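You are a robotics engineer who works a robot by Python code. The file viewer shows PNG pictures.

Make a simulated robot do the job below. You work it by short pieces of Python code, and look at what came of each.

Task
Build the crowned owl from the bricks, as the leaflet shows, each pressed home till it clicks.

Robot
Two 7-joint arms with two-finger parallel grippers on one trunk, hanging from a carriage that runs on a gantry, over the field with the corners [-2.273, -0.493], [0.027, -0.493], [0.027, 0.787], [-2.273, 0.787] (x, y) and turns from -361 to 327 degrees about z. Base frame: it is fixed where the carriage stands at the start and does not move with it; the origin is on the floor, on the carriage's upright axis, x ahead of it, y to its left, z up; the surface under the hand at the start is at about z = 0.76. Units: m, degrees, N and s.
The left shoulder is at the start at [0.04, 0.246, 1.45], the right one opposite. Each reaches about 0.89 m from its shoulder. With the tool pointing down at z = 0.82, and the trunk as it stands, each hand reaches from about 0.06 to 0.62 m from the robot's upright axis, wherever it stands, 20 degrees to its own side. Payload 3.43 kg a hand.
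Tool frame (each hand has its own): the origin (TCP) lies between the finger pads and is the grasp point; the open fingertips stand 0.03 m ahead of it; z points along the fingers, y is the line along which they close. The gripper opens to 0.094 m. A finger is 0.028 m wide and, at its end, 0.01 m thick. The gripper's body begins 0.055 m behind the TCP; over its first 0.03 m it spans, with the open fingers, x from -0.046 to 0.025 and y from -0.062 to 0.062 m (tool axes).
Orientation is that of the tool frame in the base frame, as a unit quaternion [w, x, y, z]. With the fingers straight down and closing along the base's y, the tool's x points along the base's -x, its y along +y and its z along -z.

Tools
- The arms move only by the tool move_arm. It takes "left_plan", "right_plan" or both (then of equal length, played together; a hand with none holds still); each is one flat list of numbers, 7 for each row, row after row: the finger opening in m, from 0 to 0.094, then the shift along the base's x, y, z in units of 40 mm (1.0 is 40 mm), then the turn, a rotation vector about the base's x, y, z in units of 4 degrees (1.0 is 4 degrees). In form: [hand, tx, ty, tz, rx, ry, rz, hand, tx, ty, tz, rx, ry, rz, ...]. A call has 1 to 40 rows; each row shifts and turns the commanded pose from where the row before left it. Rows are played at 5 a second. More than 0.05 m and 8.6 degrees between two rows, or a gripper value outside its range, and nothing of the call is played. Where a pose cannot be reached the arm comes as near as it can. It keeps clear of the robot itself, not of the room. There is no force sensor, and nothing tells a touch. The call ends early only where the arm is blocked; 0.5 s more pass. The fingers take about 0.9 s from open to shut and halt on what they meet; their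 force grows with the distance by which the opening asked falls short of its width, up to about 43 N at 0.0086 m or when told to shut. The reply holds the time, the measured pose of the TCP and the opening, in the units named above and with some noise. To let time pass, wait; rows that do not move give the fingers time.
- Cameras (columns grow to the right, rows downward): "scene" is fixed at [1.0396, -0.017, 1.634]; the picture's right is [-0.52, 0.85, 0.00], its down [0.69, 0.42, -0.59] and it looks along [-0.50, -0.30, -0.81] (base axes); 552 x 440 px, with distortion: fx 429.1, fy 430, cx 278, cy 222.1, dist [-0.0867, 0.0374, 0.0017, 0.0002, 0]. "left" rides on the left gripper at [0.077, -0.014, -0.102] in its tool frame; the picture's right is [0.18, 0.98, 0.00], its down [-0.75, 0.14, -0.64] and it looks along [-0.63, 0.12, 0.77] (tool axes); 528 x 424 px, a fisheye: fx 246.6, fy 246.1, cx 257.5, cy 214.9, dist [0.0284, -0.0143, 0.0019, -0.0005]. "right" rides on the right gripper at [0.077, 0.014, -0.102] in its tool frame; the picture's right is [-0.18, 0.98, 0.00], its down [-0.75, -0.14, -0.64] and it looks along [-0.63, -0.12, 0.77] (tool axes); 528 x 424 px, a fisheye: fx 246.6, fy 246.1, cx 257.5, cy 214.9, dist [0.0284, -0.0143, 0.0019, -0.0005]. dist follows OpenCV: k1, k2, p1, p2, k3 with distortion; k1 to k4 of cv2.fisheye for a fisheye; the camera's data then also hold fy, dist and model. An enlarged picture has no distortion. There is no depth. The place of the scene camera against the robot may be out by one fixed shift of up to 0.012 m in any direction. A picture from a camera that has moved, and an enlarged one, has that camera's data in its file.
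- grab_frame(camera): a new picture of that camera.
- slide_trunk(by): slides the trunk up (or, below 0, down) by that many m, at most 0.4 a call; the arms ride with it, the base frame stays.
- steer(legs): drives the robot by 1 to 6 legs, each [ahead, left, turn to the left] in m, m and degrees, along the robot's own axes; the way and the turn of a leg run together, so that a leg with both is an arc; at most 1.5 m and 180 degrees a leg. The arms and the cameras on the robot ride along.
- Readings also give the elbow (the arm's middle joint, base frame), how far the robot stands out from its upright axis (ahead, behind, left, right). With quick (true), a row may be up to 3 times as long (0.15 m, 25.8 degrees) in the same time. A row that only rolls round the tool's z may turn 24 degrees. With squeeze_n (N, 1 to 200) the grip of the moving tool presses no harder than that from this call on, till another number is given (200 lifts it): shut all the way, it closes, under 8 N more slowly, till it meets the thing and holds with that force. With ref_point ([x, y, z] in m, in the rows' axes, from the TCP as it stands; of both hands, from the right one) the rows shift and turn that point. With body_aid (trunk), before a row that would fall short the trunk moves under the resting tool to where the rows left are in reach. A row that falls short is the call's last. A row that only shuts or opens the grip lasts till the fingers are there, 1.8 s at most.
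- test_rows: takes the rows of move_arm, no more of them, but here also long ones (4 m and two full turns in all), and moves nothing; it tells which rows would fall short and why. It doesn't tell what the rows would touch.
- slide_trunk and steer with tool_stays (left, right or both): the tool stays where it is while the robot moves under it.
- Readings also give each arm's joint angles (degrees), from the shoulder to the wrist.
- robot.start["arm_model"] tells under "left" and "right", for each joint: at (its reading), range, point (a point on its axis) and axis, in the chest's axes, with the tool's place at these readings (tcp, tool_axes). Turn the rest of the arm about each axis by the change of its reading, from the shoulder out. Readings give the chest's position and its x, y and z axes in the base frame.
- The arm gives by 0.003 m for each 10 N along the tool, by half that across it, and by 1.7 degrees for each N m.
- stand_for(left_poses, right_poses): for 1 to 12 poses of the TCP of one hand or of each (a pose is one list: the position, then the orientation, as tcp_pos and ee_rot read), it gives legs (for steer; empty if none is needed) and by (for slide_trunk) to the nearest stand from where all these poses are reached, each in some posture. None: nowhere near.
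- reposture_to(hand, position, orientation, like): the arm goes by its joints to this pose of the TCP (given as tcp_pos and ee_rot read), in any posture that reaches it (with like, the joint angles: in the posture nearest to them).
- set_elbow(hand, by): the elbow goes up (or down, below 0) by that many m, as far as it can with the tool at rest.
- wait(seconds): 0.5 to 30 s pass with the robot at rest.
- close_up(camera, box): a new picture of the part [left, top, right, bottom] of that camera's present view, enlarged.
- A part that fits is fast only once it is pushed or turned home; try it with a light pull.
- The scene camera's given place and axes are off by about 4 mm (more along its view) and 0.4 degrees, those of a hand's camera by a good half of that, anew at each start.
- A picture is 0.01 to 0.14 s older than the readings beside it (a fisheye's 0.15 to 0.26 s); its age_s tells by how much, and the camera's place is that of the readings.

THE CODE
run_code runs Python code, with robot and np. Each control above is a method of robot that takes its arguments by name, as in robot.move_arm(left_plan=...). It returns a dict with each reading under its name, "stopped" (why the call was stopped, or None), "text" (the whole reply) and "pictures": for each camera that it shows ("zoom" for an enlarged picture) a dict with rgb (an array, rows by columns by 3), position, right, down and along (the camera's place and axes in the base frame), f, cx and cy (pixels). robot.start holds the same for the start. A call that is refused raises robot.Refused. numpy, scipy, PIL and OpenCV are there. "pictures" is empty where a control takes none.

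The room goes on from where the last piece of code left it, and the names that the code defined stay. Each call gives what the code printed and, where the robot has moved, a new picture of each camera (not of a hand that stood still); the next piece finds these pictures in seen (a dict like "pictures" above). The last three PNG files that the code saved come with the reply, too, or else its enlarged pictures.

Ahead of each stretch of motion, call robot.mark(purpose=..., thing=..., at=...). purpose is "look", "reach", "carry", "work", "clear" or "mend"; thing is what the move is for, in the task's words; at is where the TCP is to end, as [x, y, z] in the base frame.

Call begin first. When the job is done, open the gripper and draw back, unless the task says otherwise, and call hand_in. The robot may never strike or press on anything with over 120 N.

Request:
begin()

```text
The code runs in /workdir/runs/start0.
clock: 0.0
left_tcp_pos: [0.4591, -0.0579, 1.0917]
left_ee_rot: [0.0, 0.001, 1.0, 0.0]
left_grip_width: 0.0939
left_joint angles: [24.7, -11.6, -40.4, 88.0, 18.1, -115.2, 24.7]
left_elbow: [0.1989, 0.1605, 1.1626]
right_tcp_pos: [0.3005, -0.4577, 1.0613]
right_ee_rot: [0.0, -0.001, 1.0, 0.0]
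right_grip_width: 0.0942
right_joint angles: [-33.8, 91.7, 8.1, 119.7, -66.6, -11.1, 117.9]
right_elbow: [0.0764, -0.5846, 1.4429]
trunk travel left (down, up): [-0.683, 0.098]
robot x, y, heading: [-0.0019, 0.0019, -0.0]
stands out: [0.511, 0.094, 0.314, 0.654]
chest position: [-0.0, -0.0, 1.4498]
chest axes: [[1.0, 0.0, 0.0], [0.0, 1.0, 0.0], [0.0, 0.0, 1.0]]
at 0 s; pictures: scene, right, left
```

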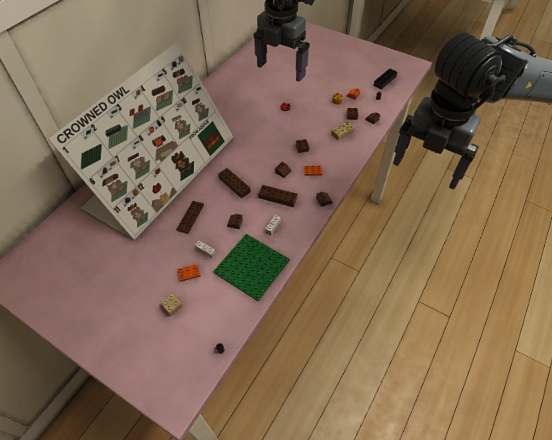

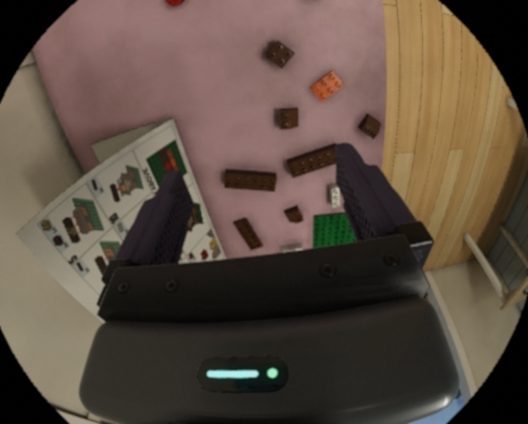

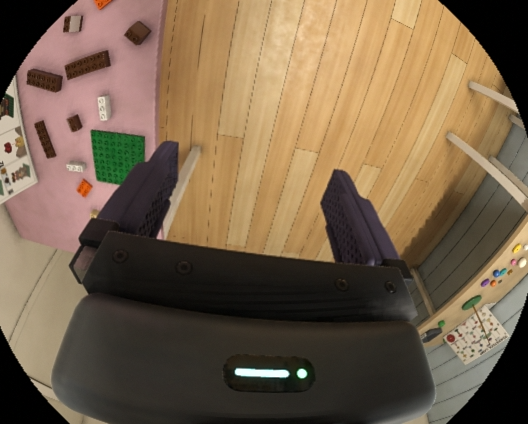

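```python
from PIL import Image
import cv2
print({k:(v if k not in('pictures','arm_model','text') else None) for k,v in robot.start.items()})
print(robot.start['arm_model'])
for k,p in robot.start['pictures'].items():
    print(k,{a:b for a,b in p.items() if a!='rgb'})
r=robot.close_up(camera='scene',box=[40,35,245,245])
print(r['text'])
p=r['pictures']['zoom']; print(p['rgb'].shape,{a:b for a,b in p.items() if a!='rgb'})
```

```text
{'stopped': None, 'text': None, 'clock': 0.0, 'left_tcp_pos': [0.4591, -0.0579, 1.0917], 'left_ee_rot': [0.0, 0.001, 1.0, 0.0], 'left_grip_width': 0.0939, 'left_joint angles': [24.7, -11.6, -40.4, 88.0, 18.1, -115.2, 24.7], 'left_elbow': [0.1989, 0.1605, 1.1626], 'right_tcp_pos': [0.3005, -0.4577, 1.0613], 'right_ee_rot': [0.0, -0.001, 1.0, 0.0], 'right_grip_width': 0.0942, 'right_joint angles': [-33.8, 91.7, 8.1, 119.7, -66.6, -11.1, 117.9], 'right_elbow': [0.0764, -0.5846, 1.4429], 'trunk travel left (down, up)': [-0.683, 0.098], 'robot x, y, heading': [-0.0019, 0.0019, -0.0], 'stands out': [0.511, 0.094, 0.314, 0.654], 'chest position': [-0.0, -0.0, 1.4498], 'chest axes': [[1.0, 0.0, 0.0], [0.0, 1.0, 0.0], [0.0, 0.0, 1.0]], 'pictures': None, 'arm_model': None}
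{'left': {'at': [24.7, -11.55, -40.39, 88.05, 18.07, -115.17, 24.73], 'range': [[-66.0, 170.0], [-23.0, 147.0], [-147.0, 147.0], [2.0, 144.0], [-84.0, 84.0], [-115.0, 115.0], [-172.0, 172.0]], 'point': [[0.04, 0.1732, 0.0], [0.04, 0.2462, 0.0], [0.0816, 0.2258, -0.0904], [0.1987, 0.1585, -0.2879], [0.3951, -0.0286, -0.2014], [0.4593, -0.0582, -0.168], [0.4594, -0.0582, -0.223]], 'axis': [[0.0, -1.0, 0.0], [0.9085, 0.0, 0.4179], [-0.4095, 0.2002, 0.8901], [-0.6525, -0.7462, -0.1323], [-0.3875, 0.1785, 0.9044], [-0.4184, -0.9083, 0.0], [-0.0014, 0.0006, 1.0]], 'slides': [False, False, False, False, False, False, False], 'tcp': [0.4596, -0.0583, -0.358], 'tool_axes': [[-1.0, 0.0, -0.0014], [0.0, 1.0, -0.0006], [0.0014, -0.0006, -1.0]]}, 'right': {'at': [-33.83, 91.75, 8.09, 119.65, -66.57, -11.13, 117.92], 'range': [[-66.0, 170.0], [-23.0, 147.0], [-147.0, 147.0], [2.0, 144.0], [-84.0, 84.0], [-115.0, 115.0], [-172.0, 172.0]], 'point': [[0.04, -0.1732, 0.0], [0.04, -0.2462, 0.0], [0.0417, -0.3478, 0.0026], [0.0739, -0.5847, -0.005], [0.3075, -0.4708, -0.1214], [0.3004, -0.4575, -0.1981], [0.3004, -0.4575, -0.2531]], 'axis': [[0.0, -1.0, 0.0], [-0.8307, 0.0, 0.5567], [0.017, -0.9995, 0.0253], [0.434, 0.0302, 0.9004], [0.4604, -0.8665, -0.1929], [0.8831, 0.4691, 0.0001], [0.0002, -0.0001, -1.0]], 'slides': [False, False, False, False, False, False, False], 'tcp': [0.3005, -0.4575, -0.3881], 'tool_axes': [[-1.0, -0.001, -0.0002], [-0.001, 1.0, -0.0001], [0.0002, -0.0001, -1.0]]}}
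scene {'position': array([ 1.0396, -0.017 ,  1.634 ]), 'right': array([-0.5194,  0.8545,  0.    ]), 'down': array([ 0.6918,  0.4205, -0.5871]), 'along': array([-0.5017, -0.3049, -0.8095]), 'f': 429.1, 'cx': 278.0, 'cy': 222.1, 'fy': 430.0, 'dist': array([-0.0867,  0.0374,  0.0017,  0.0002,  0.    ]), 'model': 'radial', 'age_s': 0.109}
right {'position': array([ 0.2231, -0.4441,  1.1628]), 'right': array([1.823e-01, 9.832e-01, 8.000e-04]), 'down': array([ 0.7528, -0.1401,  0.6431]), 'along': array([ 0.6325, -0.1167, -0.7658]), 'f': 246.6, 'cx': 257.5, 'cy': 214.9, 'fy': 246.1, 'dist': array([ 0.0284, -0.0143,  0.0019, -0.0005]), 'model': 'fisheye', 'age_s': 0.198}
left {'position': array([ 0.3822, -0.0726,  1.1936]), 'right': array([-1.841e-01,  9.829e-01, -4.000e-04]), 'down': array([0.7534, 0.1414, 0.6422]), 'along': array([ 0.6313,  0.1179, -0.7665]), 'f': 246.6, 'cx': 257.5, 'cy': 214.9, 'fy': 246.1, 'dist': array([ 0.0284, -0.0143,  0.0019, -0.0005]), 'model': 'fisheye', 'age_s': 0.209}
2.04 times; it has an f, cx and cy of its own
(443, 552, 3) {'position': array([ 1.0396, -0.017 ,  1.634 ]), 'right': array([-0.5194,  0.8545,  0.    ]), 'down': array([ 0.6918,  0.4205, -0.5871]), 'along': array([-0.5017, -0.3049, -0.8095]), 'f': 873.3, 'cx': 561.1, 'cy': 395.5, 'age_s': 0.109}
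at 0 s; pictures: 002_zoom.png
```

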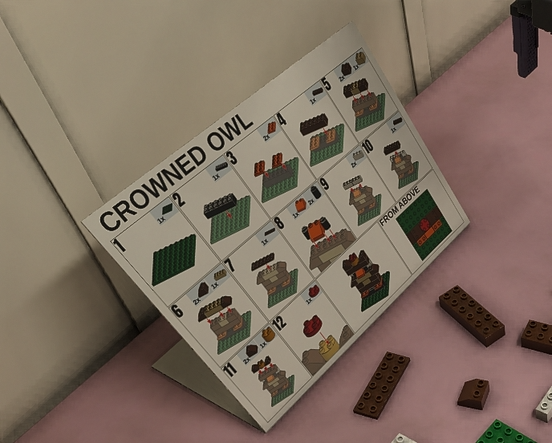

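```python
def zoom(cam,box):
    r=robot.close_up(camera=cam,box=[int(b) for b in box]); return r['pictures']['zoom']
def ray(p,u,v):
    u=np.asarray(u,float);v=np.asarray(v,float)
    fx=p['f'];fy=p.get('fy',fx)
    if 'dist' in p:
        K=np.array([[fx,0,p['cx']],[0,fy,p['cy']],[0,0,1]])
        pts=np.stack([u.ravel(),v.ravel()],-1).reshape(-1,1,2)
        if p['model']=='fisheye': n=cv2.fisheye.undistortPoints(pts,K,np.array(p['dist'],float))
        else: n=cv2.undistortPoints(pts,K,np.array(p['dist'],float))
        x=n[:,0,0].reshape(u.shape);y=n[:,0,1].reshape(u.shape)
    else:
        x=(u-p['cx'])/fx;y=(v-p['cy'])/fy
    d=x[...,None]*np.array(p['right'])+y[...,None]*np.array(p['down'])+np.array(p['along'])
    return d/np.linalg.norm(d,axis=-1,keepdims=True)
def proj(p,P):
    P=np.asarray(P,float);d=P-np.array(p['position'])
    X=d@np.array(p['right']);Y=d@np.array(p['down']);Z=d@np.array(p['along'])
    fx=p['f'];fy=p.get('fy',fx)
    if 'dist' in p and p['model']=='fisheye':
        r=np.hypot(X,Y);th=np.arctan2(r,Z);k=p['dist']
        td=th*(1+k[0]*th**2+k[1]*th**4+k[2]*th**6+k[3]*th**8)
        x=X/np.maximum(r,1e-12)*td;y=Y/np.maximum(r,1e-12)*td
    else:
        x=X/Z;y=Y/Z
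        if 'dist' in p:
            k1,k2,p1,p2,k3=p['dist'];r2=x*x+y*y;g=1+k1*r2+k2*r2**2+k3*r2**3
            x,y=x*g+2*p1*x*y+p2*(r2+2*x*x),y*g+p1*(r2+2*y*y)+2*p2*x*y
    return np.stack([fx*x+p['cx'],fy*y+p['cy']],-1)
def onz(p,u,v,z):
    d=ray(p,u,v);o=np.array(p['position']);t=(z-o[2])/d[...,2]
    return o+d*t[...,None]
tiles=[]
for x0 in range(44,240,80):
    for y0 in range(36,240,62):
        tiles.append(zoom('scene',[x0,y0,x0+92,y0+73]))
print(len(tiles),tiles[0]['rgb'].shape,tiles[0]['f'])
def mosaic(tiles,P):
    out=np.zeros(P.shape[:-1]+(3,),np.float32);W=np.zeros(P.shape[:-1],np.float32)
    for t in tiles:
        uv=proj(t,P).astype(np.float32);h,w=t['rgb'].shape[:2]
        wt=np.clip(np.minimum(np.minimum(uv[...,0]-1,w-2-uv[...,0]),np.minimum(uv[...,1]-1,h-2-uv[...,1])),0,30)
        im=cv2.remap(t['rgb'],uv[...,0],uv[...,1],cv2.INTER_CUBIC)
        out+=im*wt[...,None];W+=wt
    return (out/np.maximum(W,1e-6)[...,None]).clip(0,255).astype(np.uint8)
z0=p
c=[(82,220),(351,24),(470,225),(266,432)]
rs=[ray(z0,*q) for q in c]
# homography through directions
sc=robot.start['pictures']['scene']
B=np.array([sc['right'],sc['down'],sc['along']])
n=np.array([(B@r_)[:2]/(B@r_)[2] for r_ in rs],np.float32)
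Wd,Hd=2100,1500
H=cv2.getPerspectiveTransform(np.array([[0,0],[Wd,0],[Wd,Hd],[0,Hd]],np.float32),n)
uu,vv=np.meshgrid(np.arange(Wd),np.arange(Hd))
q=np.stack([uu,vv,np.ones_like(uu)],-1)@H.T;q=q/q[...,2:]
leaf=mosaic(tiles,q@B+sc['position'])
Image.fromarray(leaf).save('leaf.png')
```

```text
12 (443, 552, 3) 2397.9
at 0 s; pictures: none, as the robot has not moved
```

View /workdir/runs/start0/leaf.png

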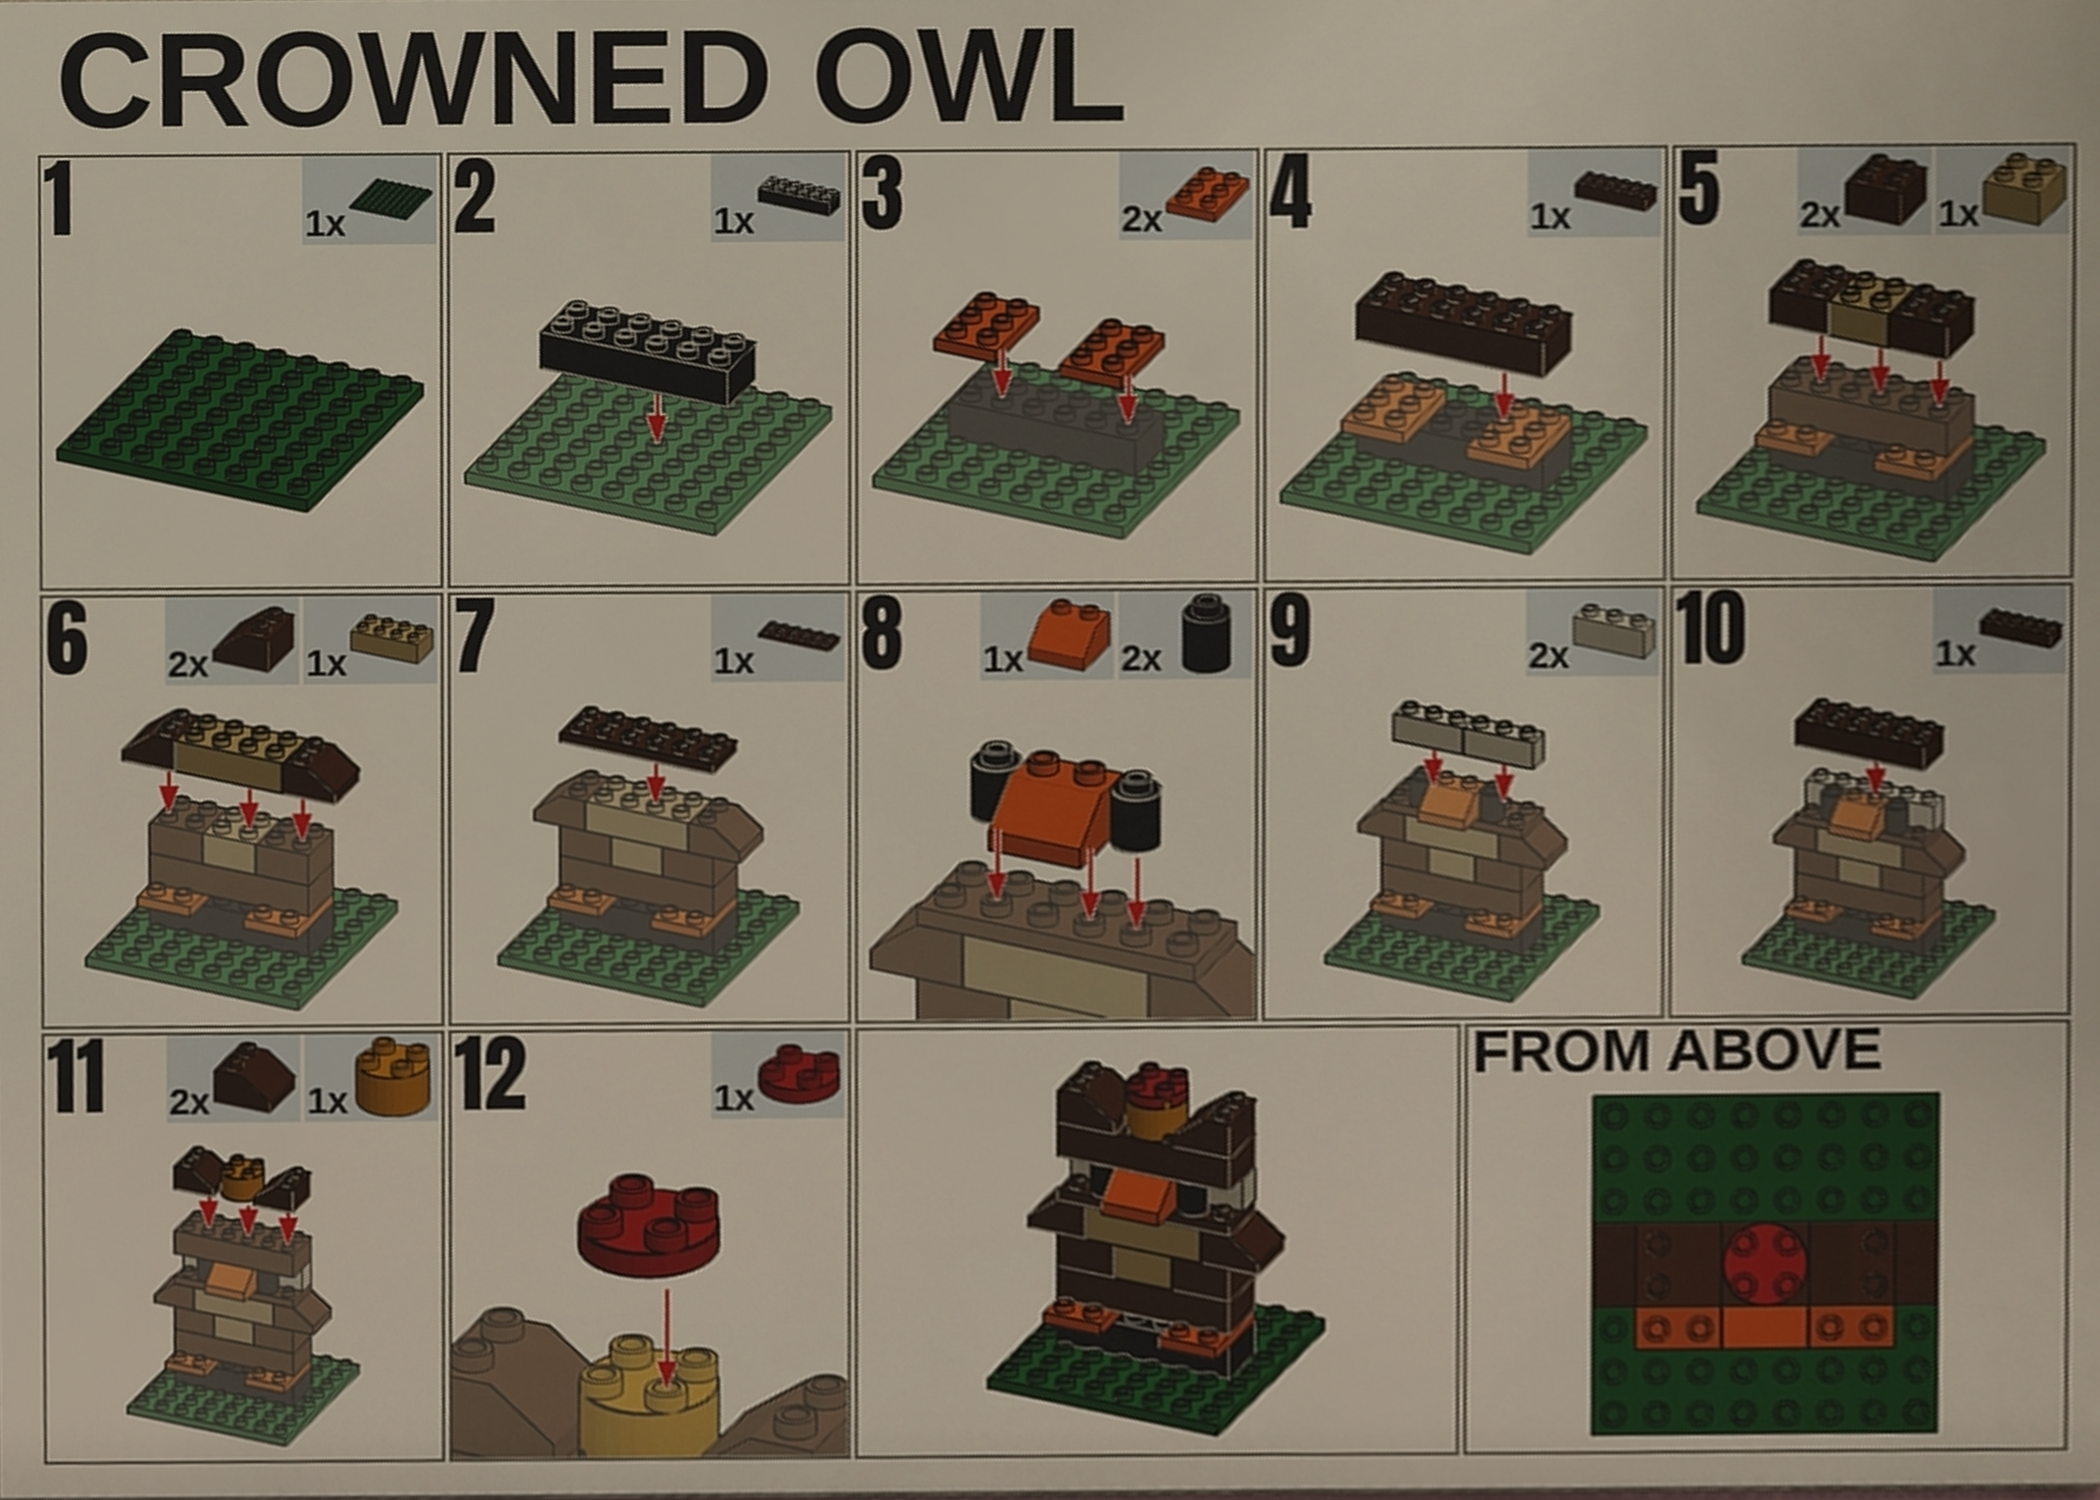

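```python
def gam(a,g=0.7): return (255*(a/255.)**g).astype(np.uint8)
a=np.concatenate([leaf[590:1030,850:2080],leaf[1030:1470,40:1270]],0)
Image.fromarray(gam(a)).resize((1845,1320),Image.BICUBIC).save('leaf2.png')
st=[]
for (x0,y0) in [(150,280),(170,310),(165,225),(205,235),(215,255),(170,180),(235,180),(260,160),(210,150),(270,120),(305,80),(330,60),(265,80)]:
    st.append(zoom('scene',[x0,y0,x0+92,y0+73]))
def ortho(tl,x0,x1,y0,y1,z,res):
    # picture: up = +x, left = +y
    xs=np.arange(x1,x0,-res);ys=np.arange(y1,y0,-res)
    Y,X=np.meshgrid(ys,xs)
    return mosaic(tl,np.stack([X,Y,np.full_like(X,z)],-1))
im=ortho(st,0.0,1.0,-0.55,0.0,0.77,0.0005)
Image.fromarray(gam(im)).save('table.png')
```

```text
at 0 s; pictures: leaf2.png, table.png
```

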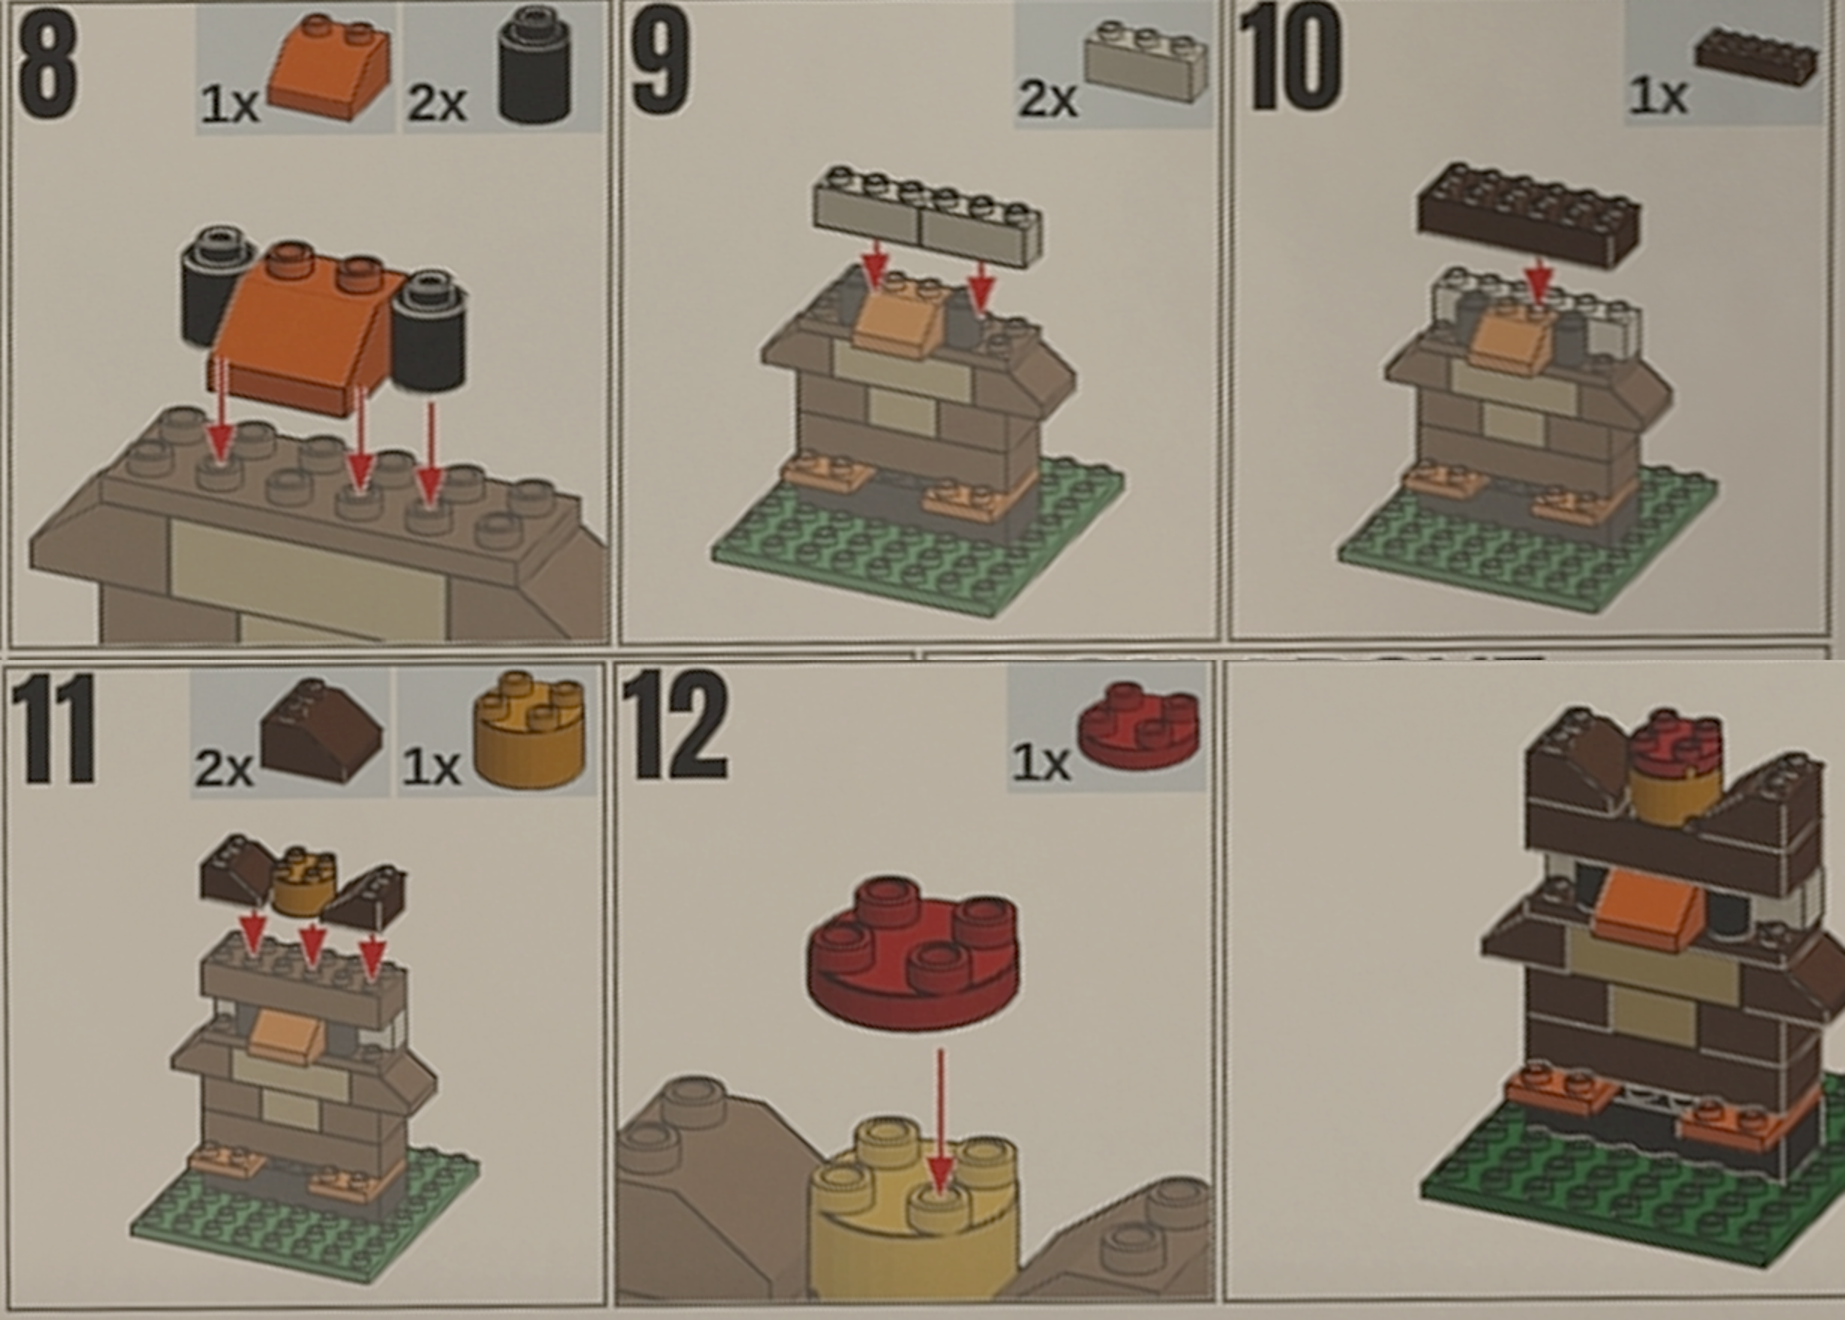

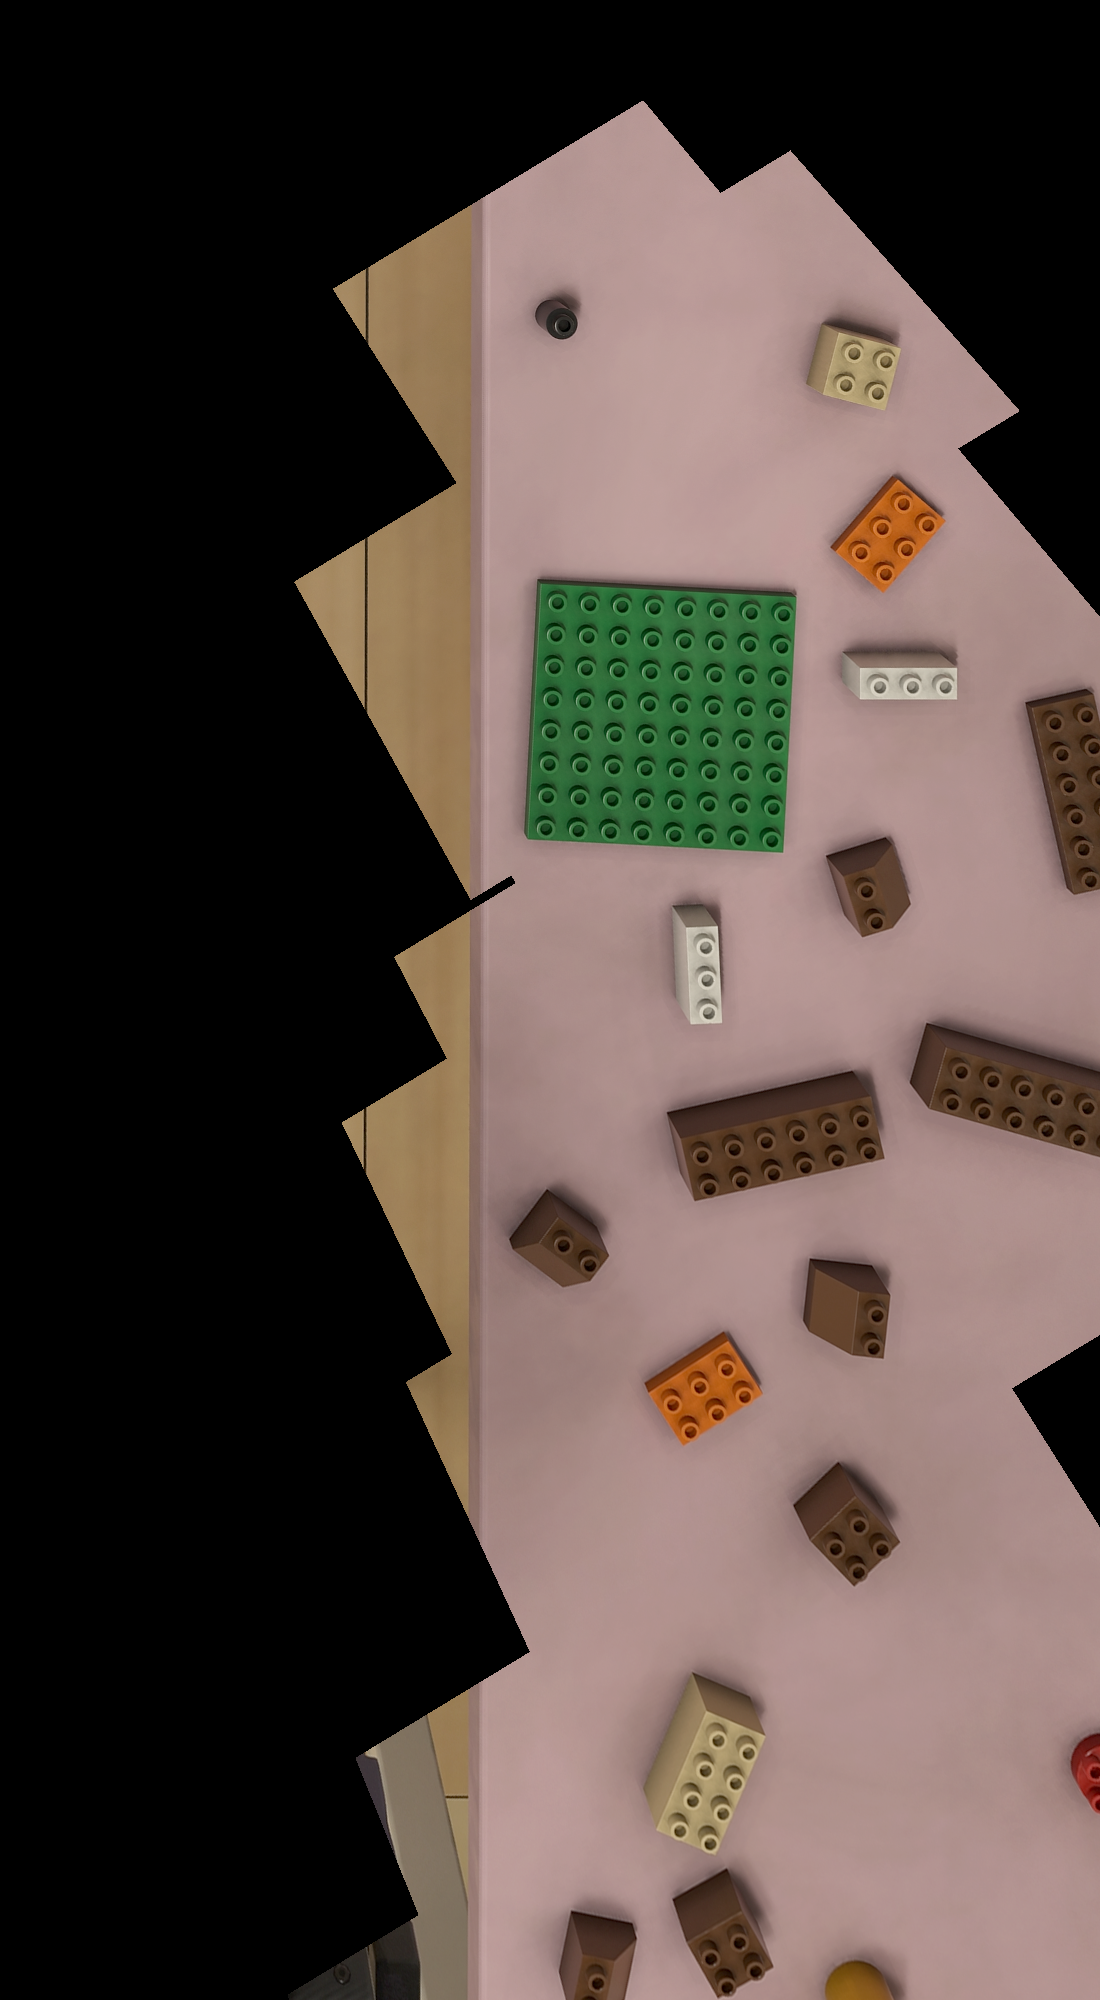

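```python
for (x0,y0) in [(325,85),(340,50),(150,190),(195,160),(280,150),(190,320),(140,260)]:
    st.append(zoom('scene',[x0,y0,x0+92,y0+73]))
def grid(im,x1,y1,res,step=0.05):
    im=im.copy();h,w=im.shape[:2]
    for x in np.arange(np.ceil((x1-h*res)/step)*step,x1,step):
        v=int(round((x1-x)/res));cv2.line(im,(0,v),(12,v),(0,0,255),1);cv2.putText(im,'%.2f'%x,(14,v+4),0,0.45,(0,0,255),1)
    for y in np.arange(np.ceil((y1-w*res)/step)*step,y1,step):
        u=int(round((y1-y)/res));cv2.line(im,(u,0),(u,12),(0,0,255),1);cv2.putText(im,'%.2f'%y,(u-18,26),0,0.45,(0,0,255),1)
    return im
a=grid(gam(ortho(st,0.3,0.9,-0.7,-0.2,0.76,0.0005)),0.9,-0.2,0.0005)
b=grid(gam(ortho(st,-0.3,0.3,-0.7,-0.2,0.76,0.0005)),0.3,-0.2,0.0005)
Image.fromarray(np.concatenate([a,b],1)).save('table.png')
print(onz(sc,[137,233,85,82,0,185,431,300],[238,141,204,208,305,439,63,20],0.76))
```

```text
Traceback (most recent call last):
  File "code4", line 13, in <module>
    Image.fromarray(np.concatenate([a,b],1)).save('table.png')
                    ~~~~~~~~~~~~~~^^^^^^^^^
ValueError: all the input array dimensions except for the concatenation axis must match exactly, but along dimension 0, the array at index 0 has size 1201 and the array at index 1 has size 1200
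at 0 s; pictures: 032_zoom.png, 033_zoom.png, 034_zoom.png
```

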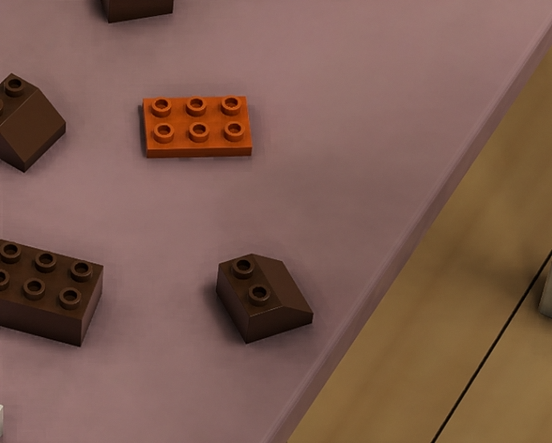

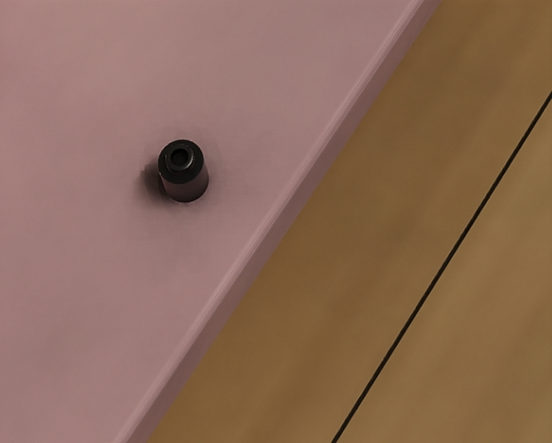

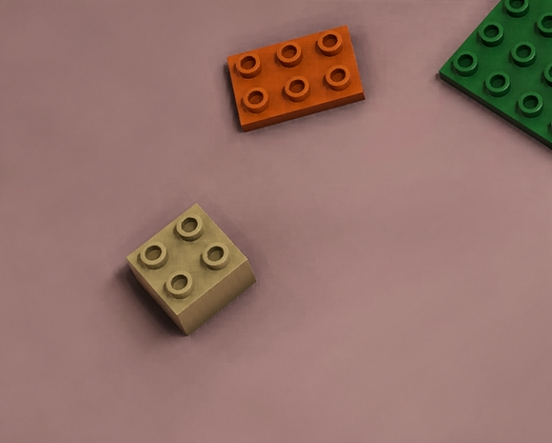

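```python
Image.fromarray(np.concatenate([a[:1200,:1000],b[:1200,:1000]],1)).save('table.png')
print(onz(sc,[137,233,85,82,0,185,431,300],[238,141,204,208,305,439,63,20],0.76))
import time
```

```text
[[ 0.72025162 -0.61911564  0.76      ]
 [ 0.31592328 -0.61116895  0.76      ]
 [ 0.7120182  -0.81289338  0.76      ]
 [ 0.72574073 -0.8098195   0.76      ]
 [ 1.02419478 -0.76638918  0.76      ]
 [ 1.01587847 -0.23525096  0.76      ]
 [-0.37954727 -0.24428305  0.76      ]
 [-0.38599198 -0.78216857  0.76      ]]
at 0 s; pictures: table.png
```

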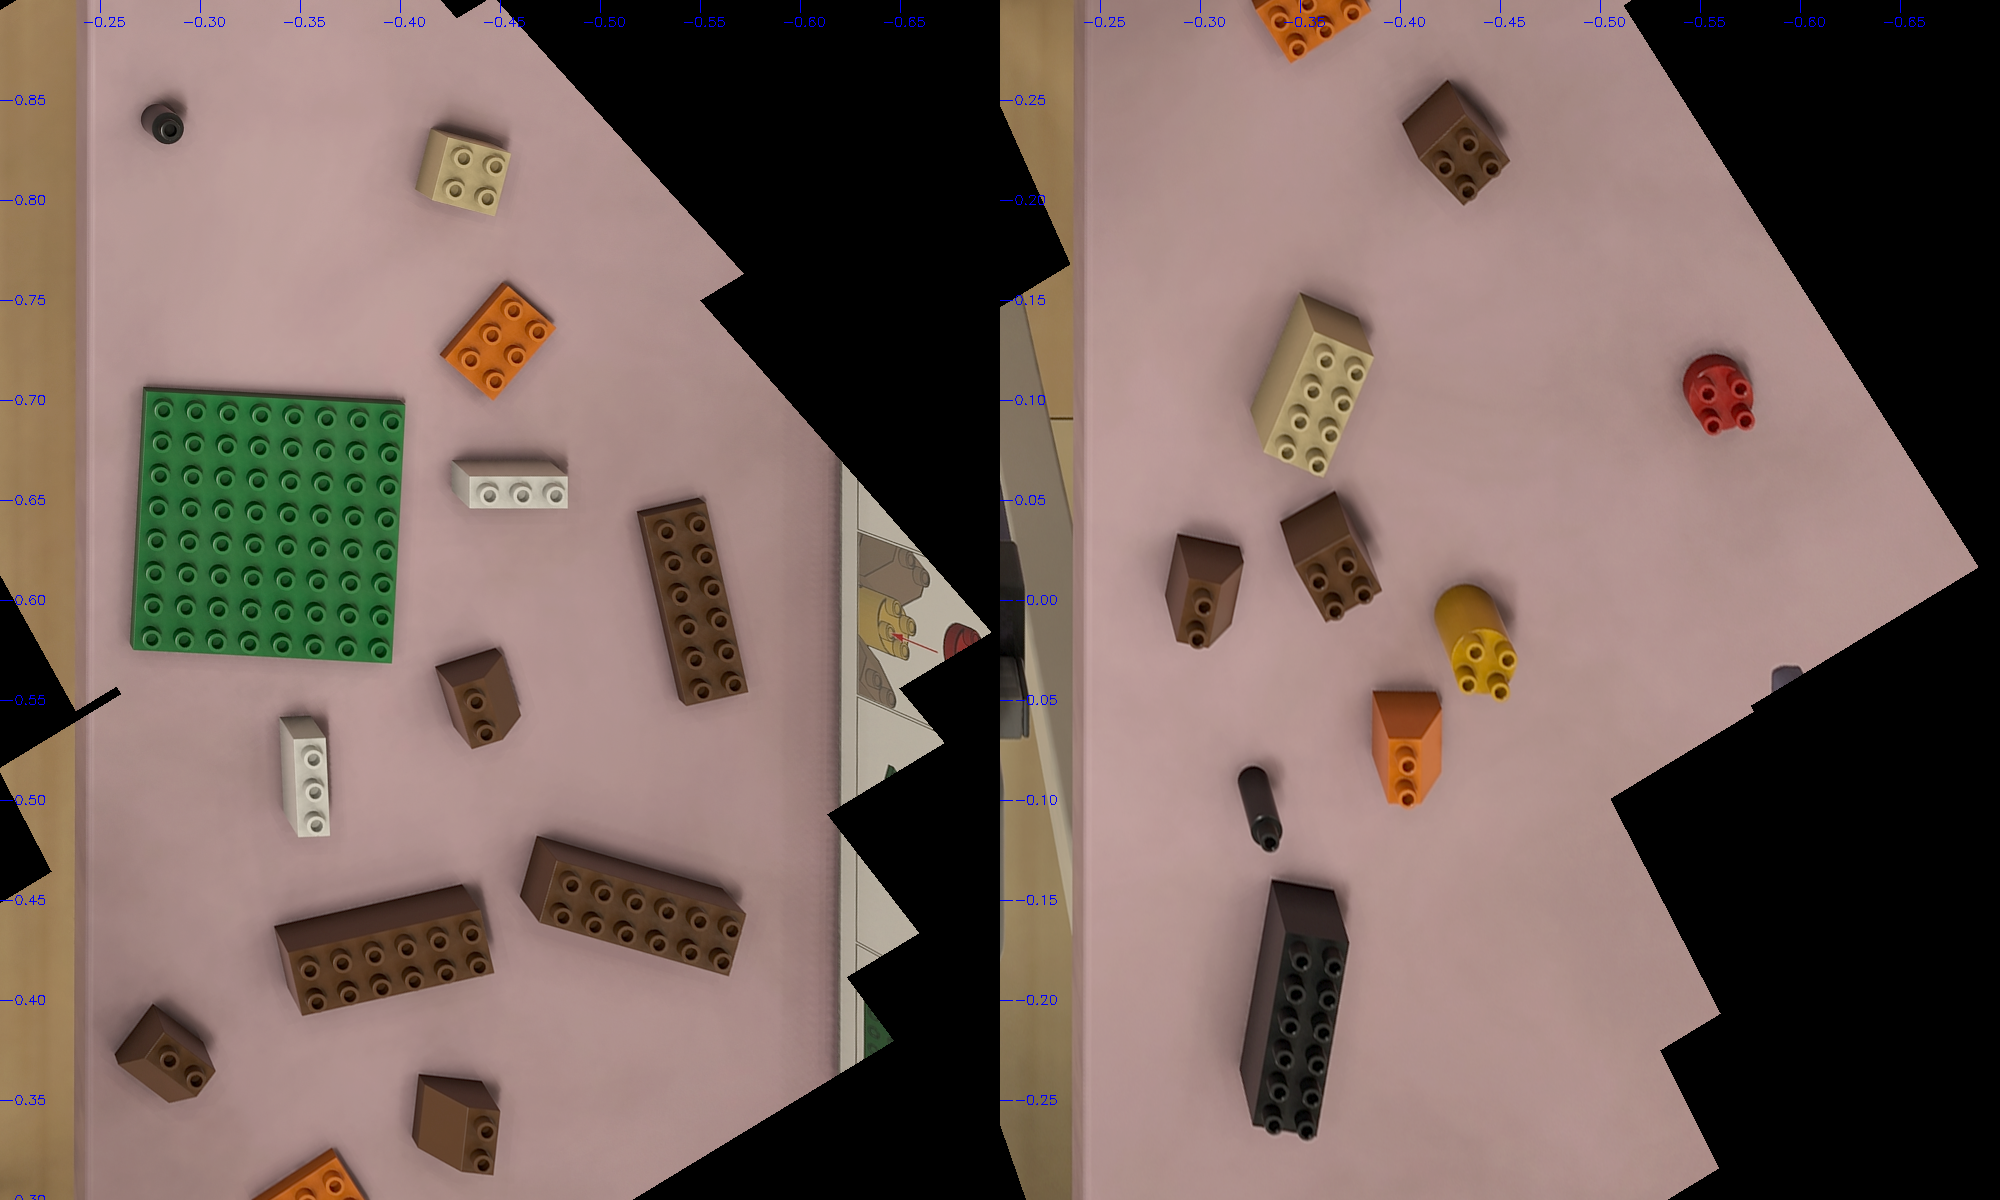

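```python
zl=zoom('left',[80,110,168,181])
zr=zoom('right',[215,135,303,206])
zf=zoom('scene',[385,120,485,200])
for z in (zl,zr): print({a:b for a,b in z.items() if a!='rgb'},z['rgb'].shape)
import scipy, sys, os
print(scipy.__version__,cv2.__version__,os.cpu_count())
try:
    import numba; print('numba')
except Exception as e: print(e)
```

```text
{'position': array([ 0.3822, -0.0726,  1.1936]), 'right': array([-1.841e-01,  9.829e-01, -4.000e-04]), 'down': array([0.7534, 0.1414, 0.6422]), 'along': array([ 0.6313,  0.1179, -0.7665]), 'f': 956.0, 'cx': 891.6, 'cy': 597.0, 'age_s': 0.209} (528, 528, 3)
{'position': array([ 0.2231, -0.4441,  1.1628]), 'right': array([1.823e-01, 9.832e-01, 8.000e-04]), 'down': array([ 0.7528, -0.1401,  0.6431]), 'along': array([ 0.6325, -0.1167, -0.7658]), 'f': 1418.7, 'cx': 254.6, 'cy': 530.1, 'age_s': 0.198} (528, 528, 3)
1.16.1 4.12.0 2
No module named 'numba'
at 0 s; pictures: 035_zoom.png, 036_zoom.png, 037_zoom.png
```

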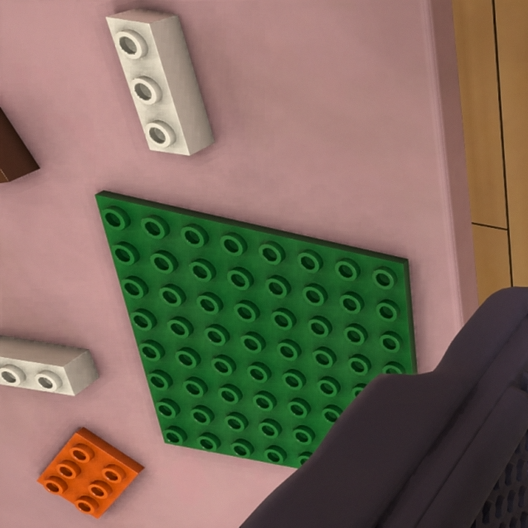

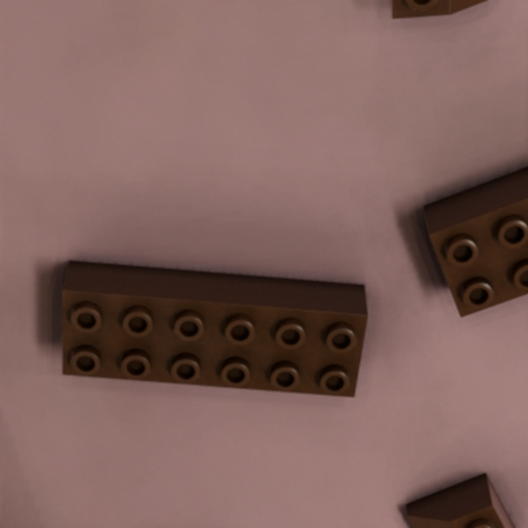

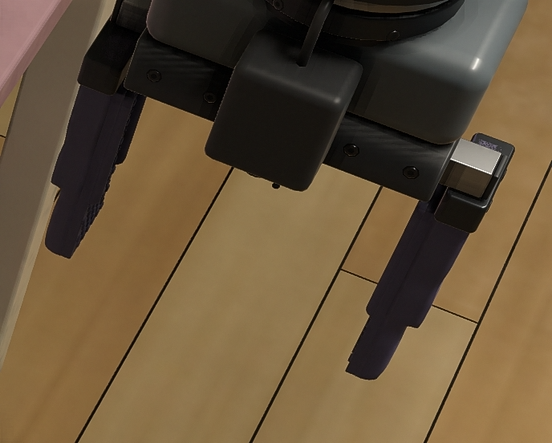

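```python
z1=zoom('scene',[240,20,332,93])
z2=zoom('left',[105,130,205,250])
z3=zoom('left',[305,160,405,270])
def show(ims,name='v.png',g=0.6,sc_=1):
    ims=[i['rgb'] if isinstance(i,dict) else i for i in ims]
    h=max(i.shape[0] for i in ims)
    o=np.concatenate([np.pad(i,((0,h-i.shape[0]),(0,4),(0,0))) for i in ims],1)
    o=gam(o,g) if g!=1 else o
    if sc_!=1: o=cv2.resize(o,None,fx=sc_,fy=sc_,interpolation=cv2.INTER_CUBIC)
    Image.fromarray(o).save(name)
show([z1,z2,z3],g=0.5,sc_=1.3)
```

```text
at 0 s; pictures: none, as the robot has not moved
```

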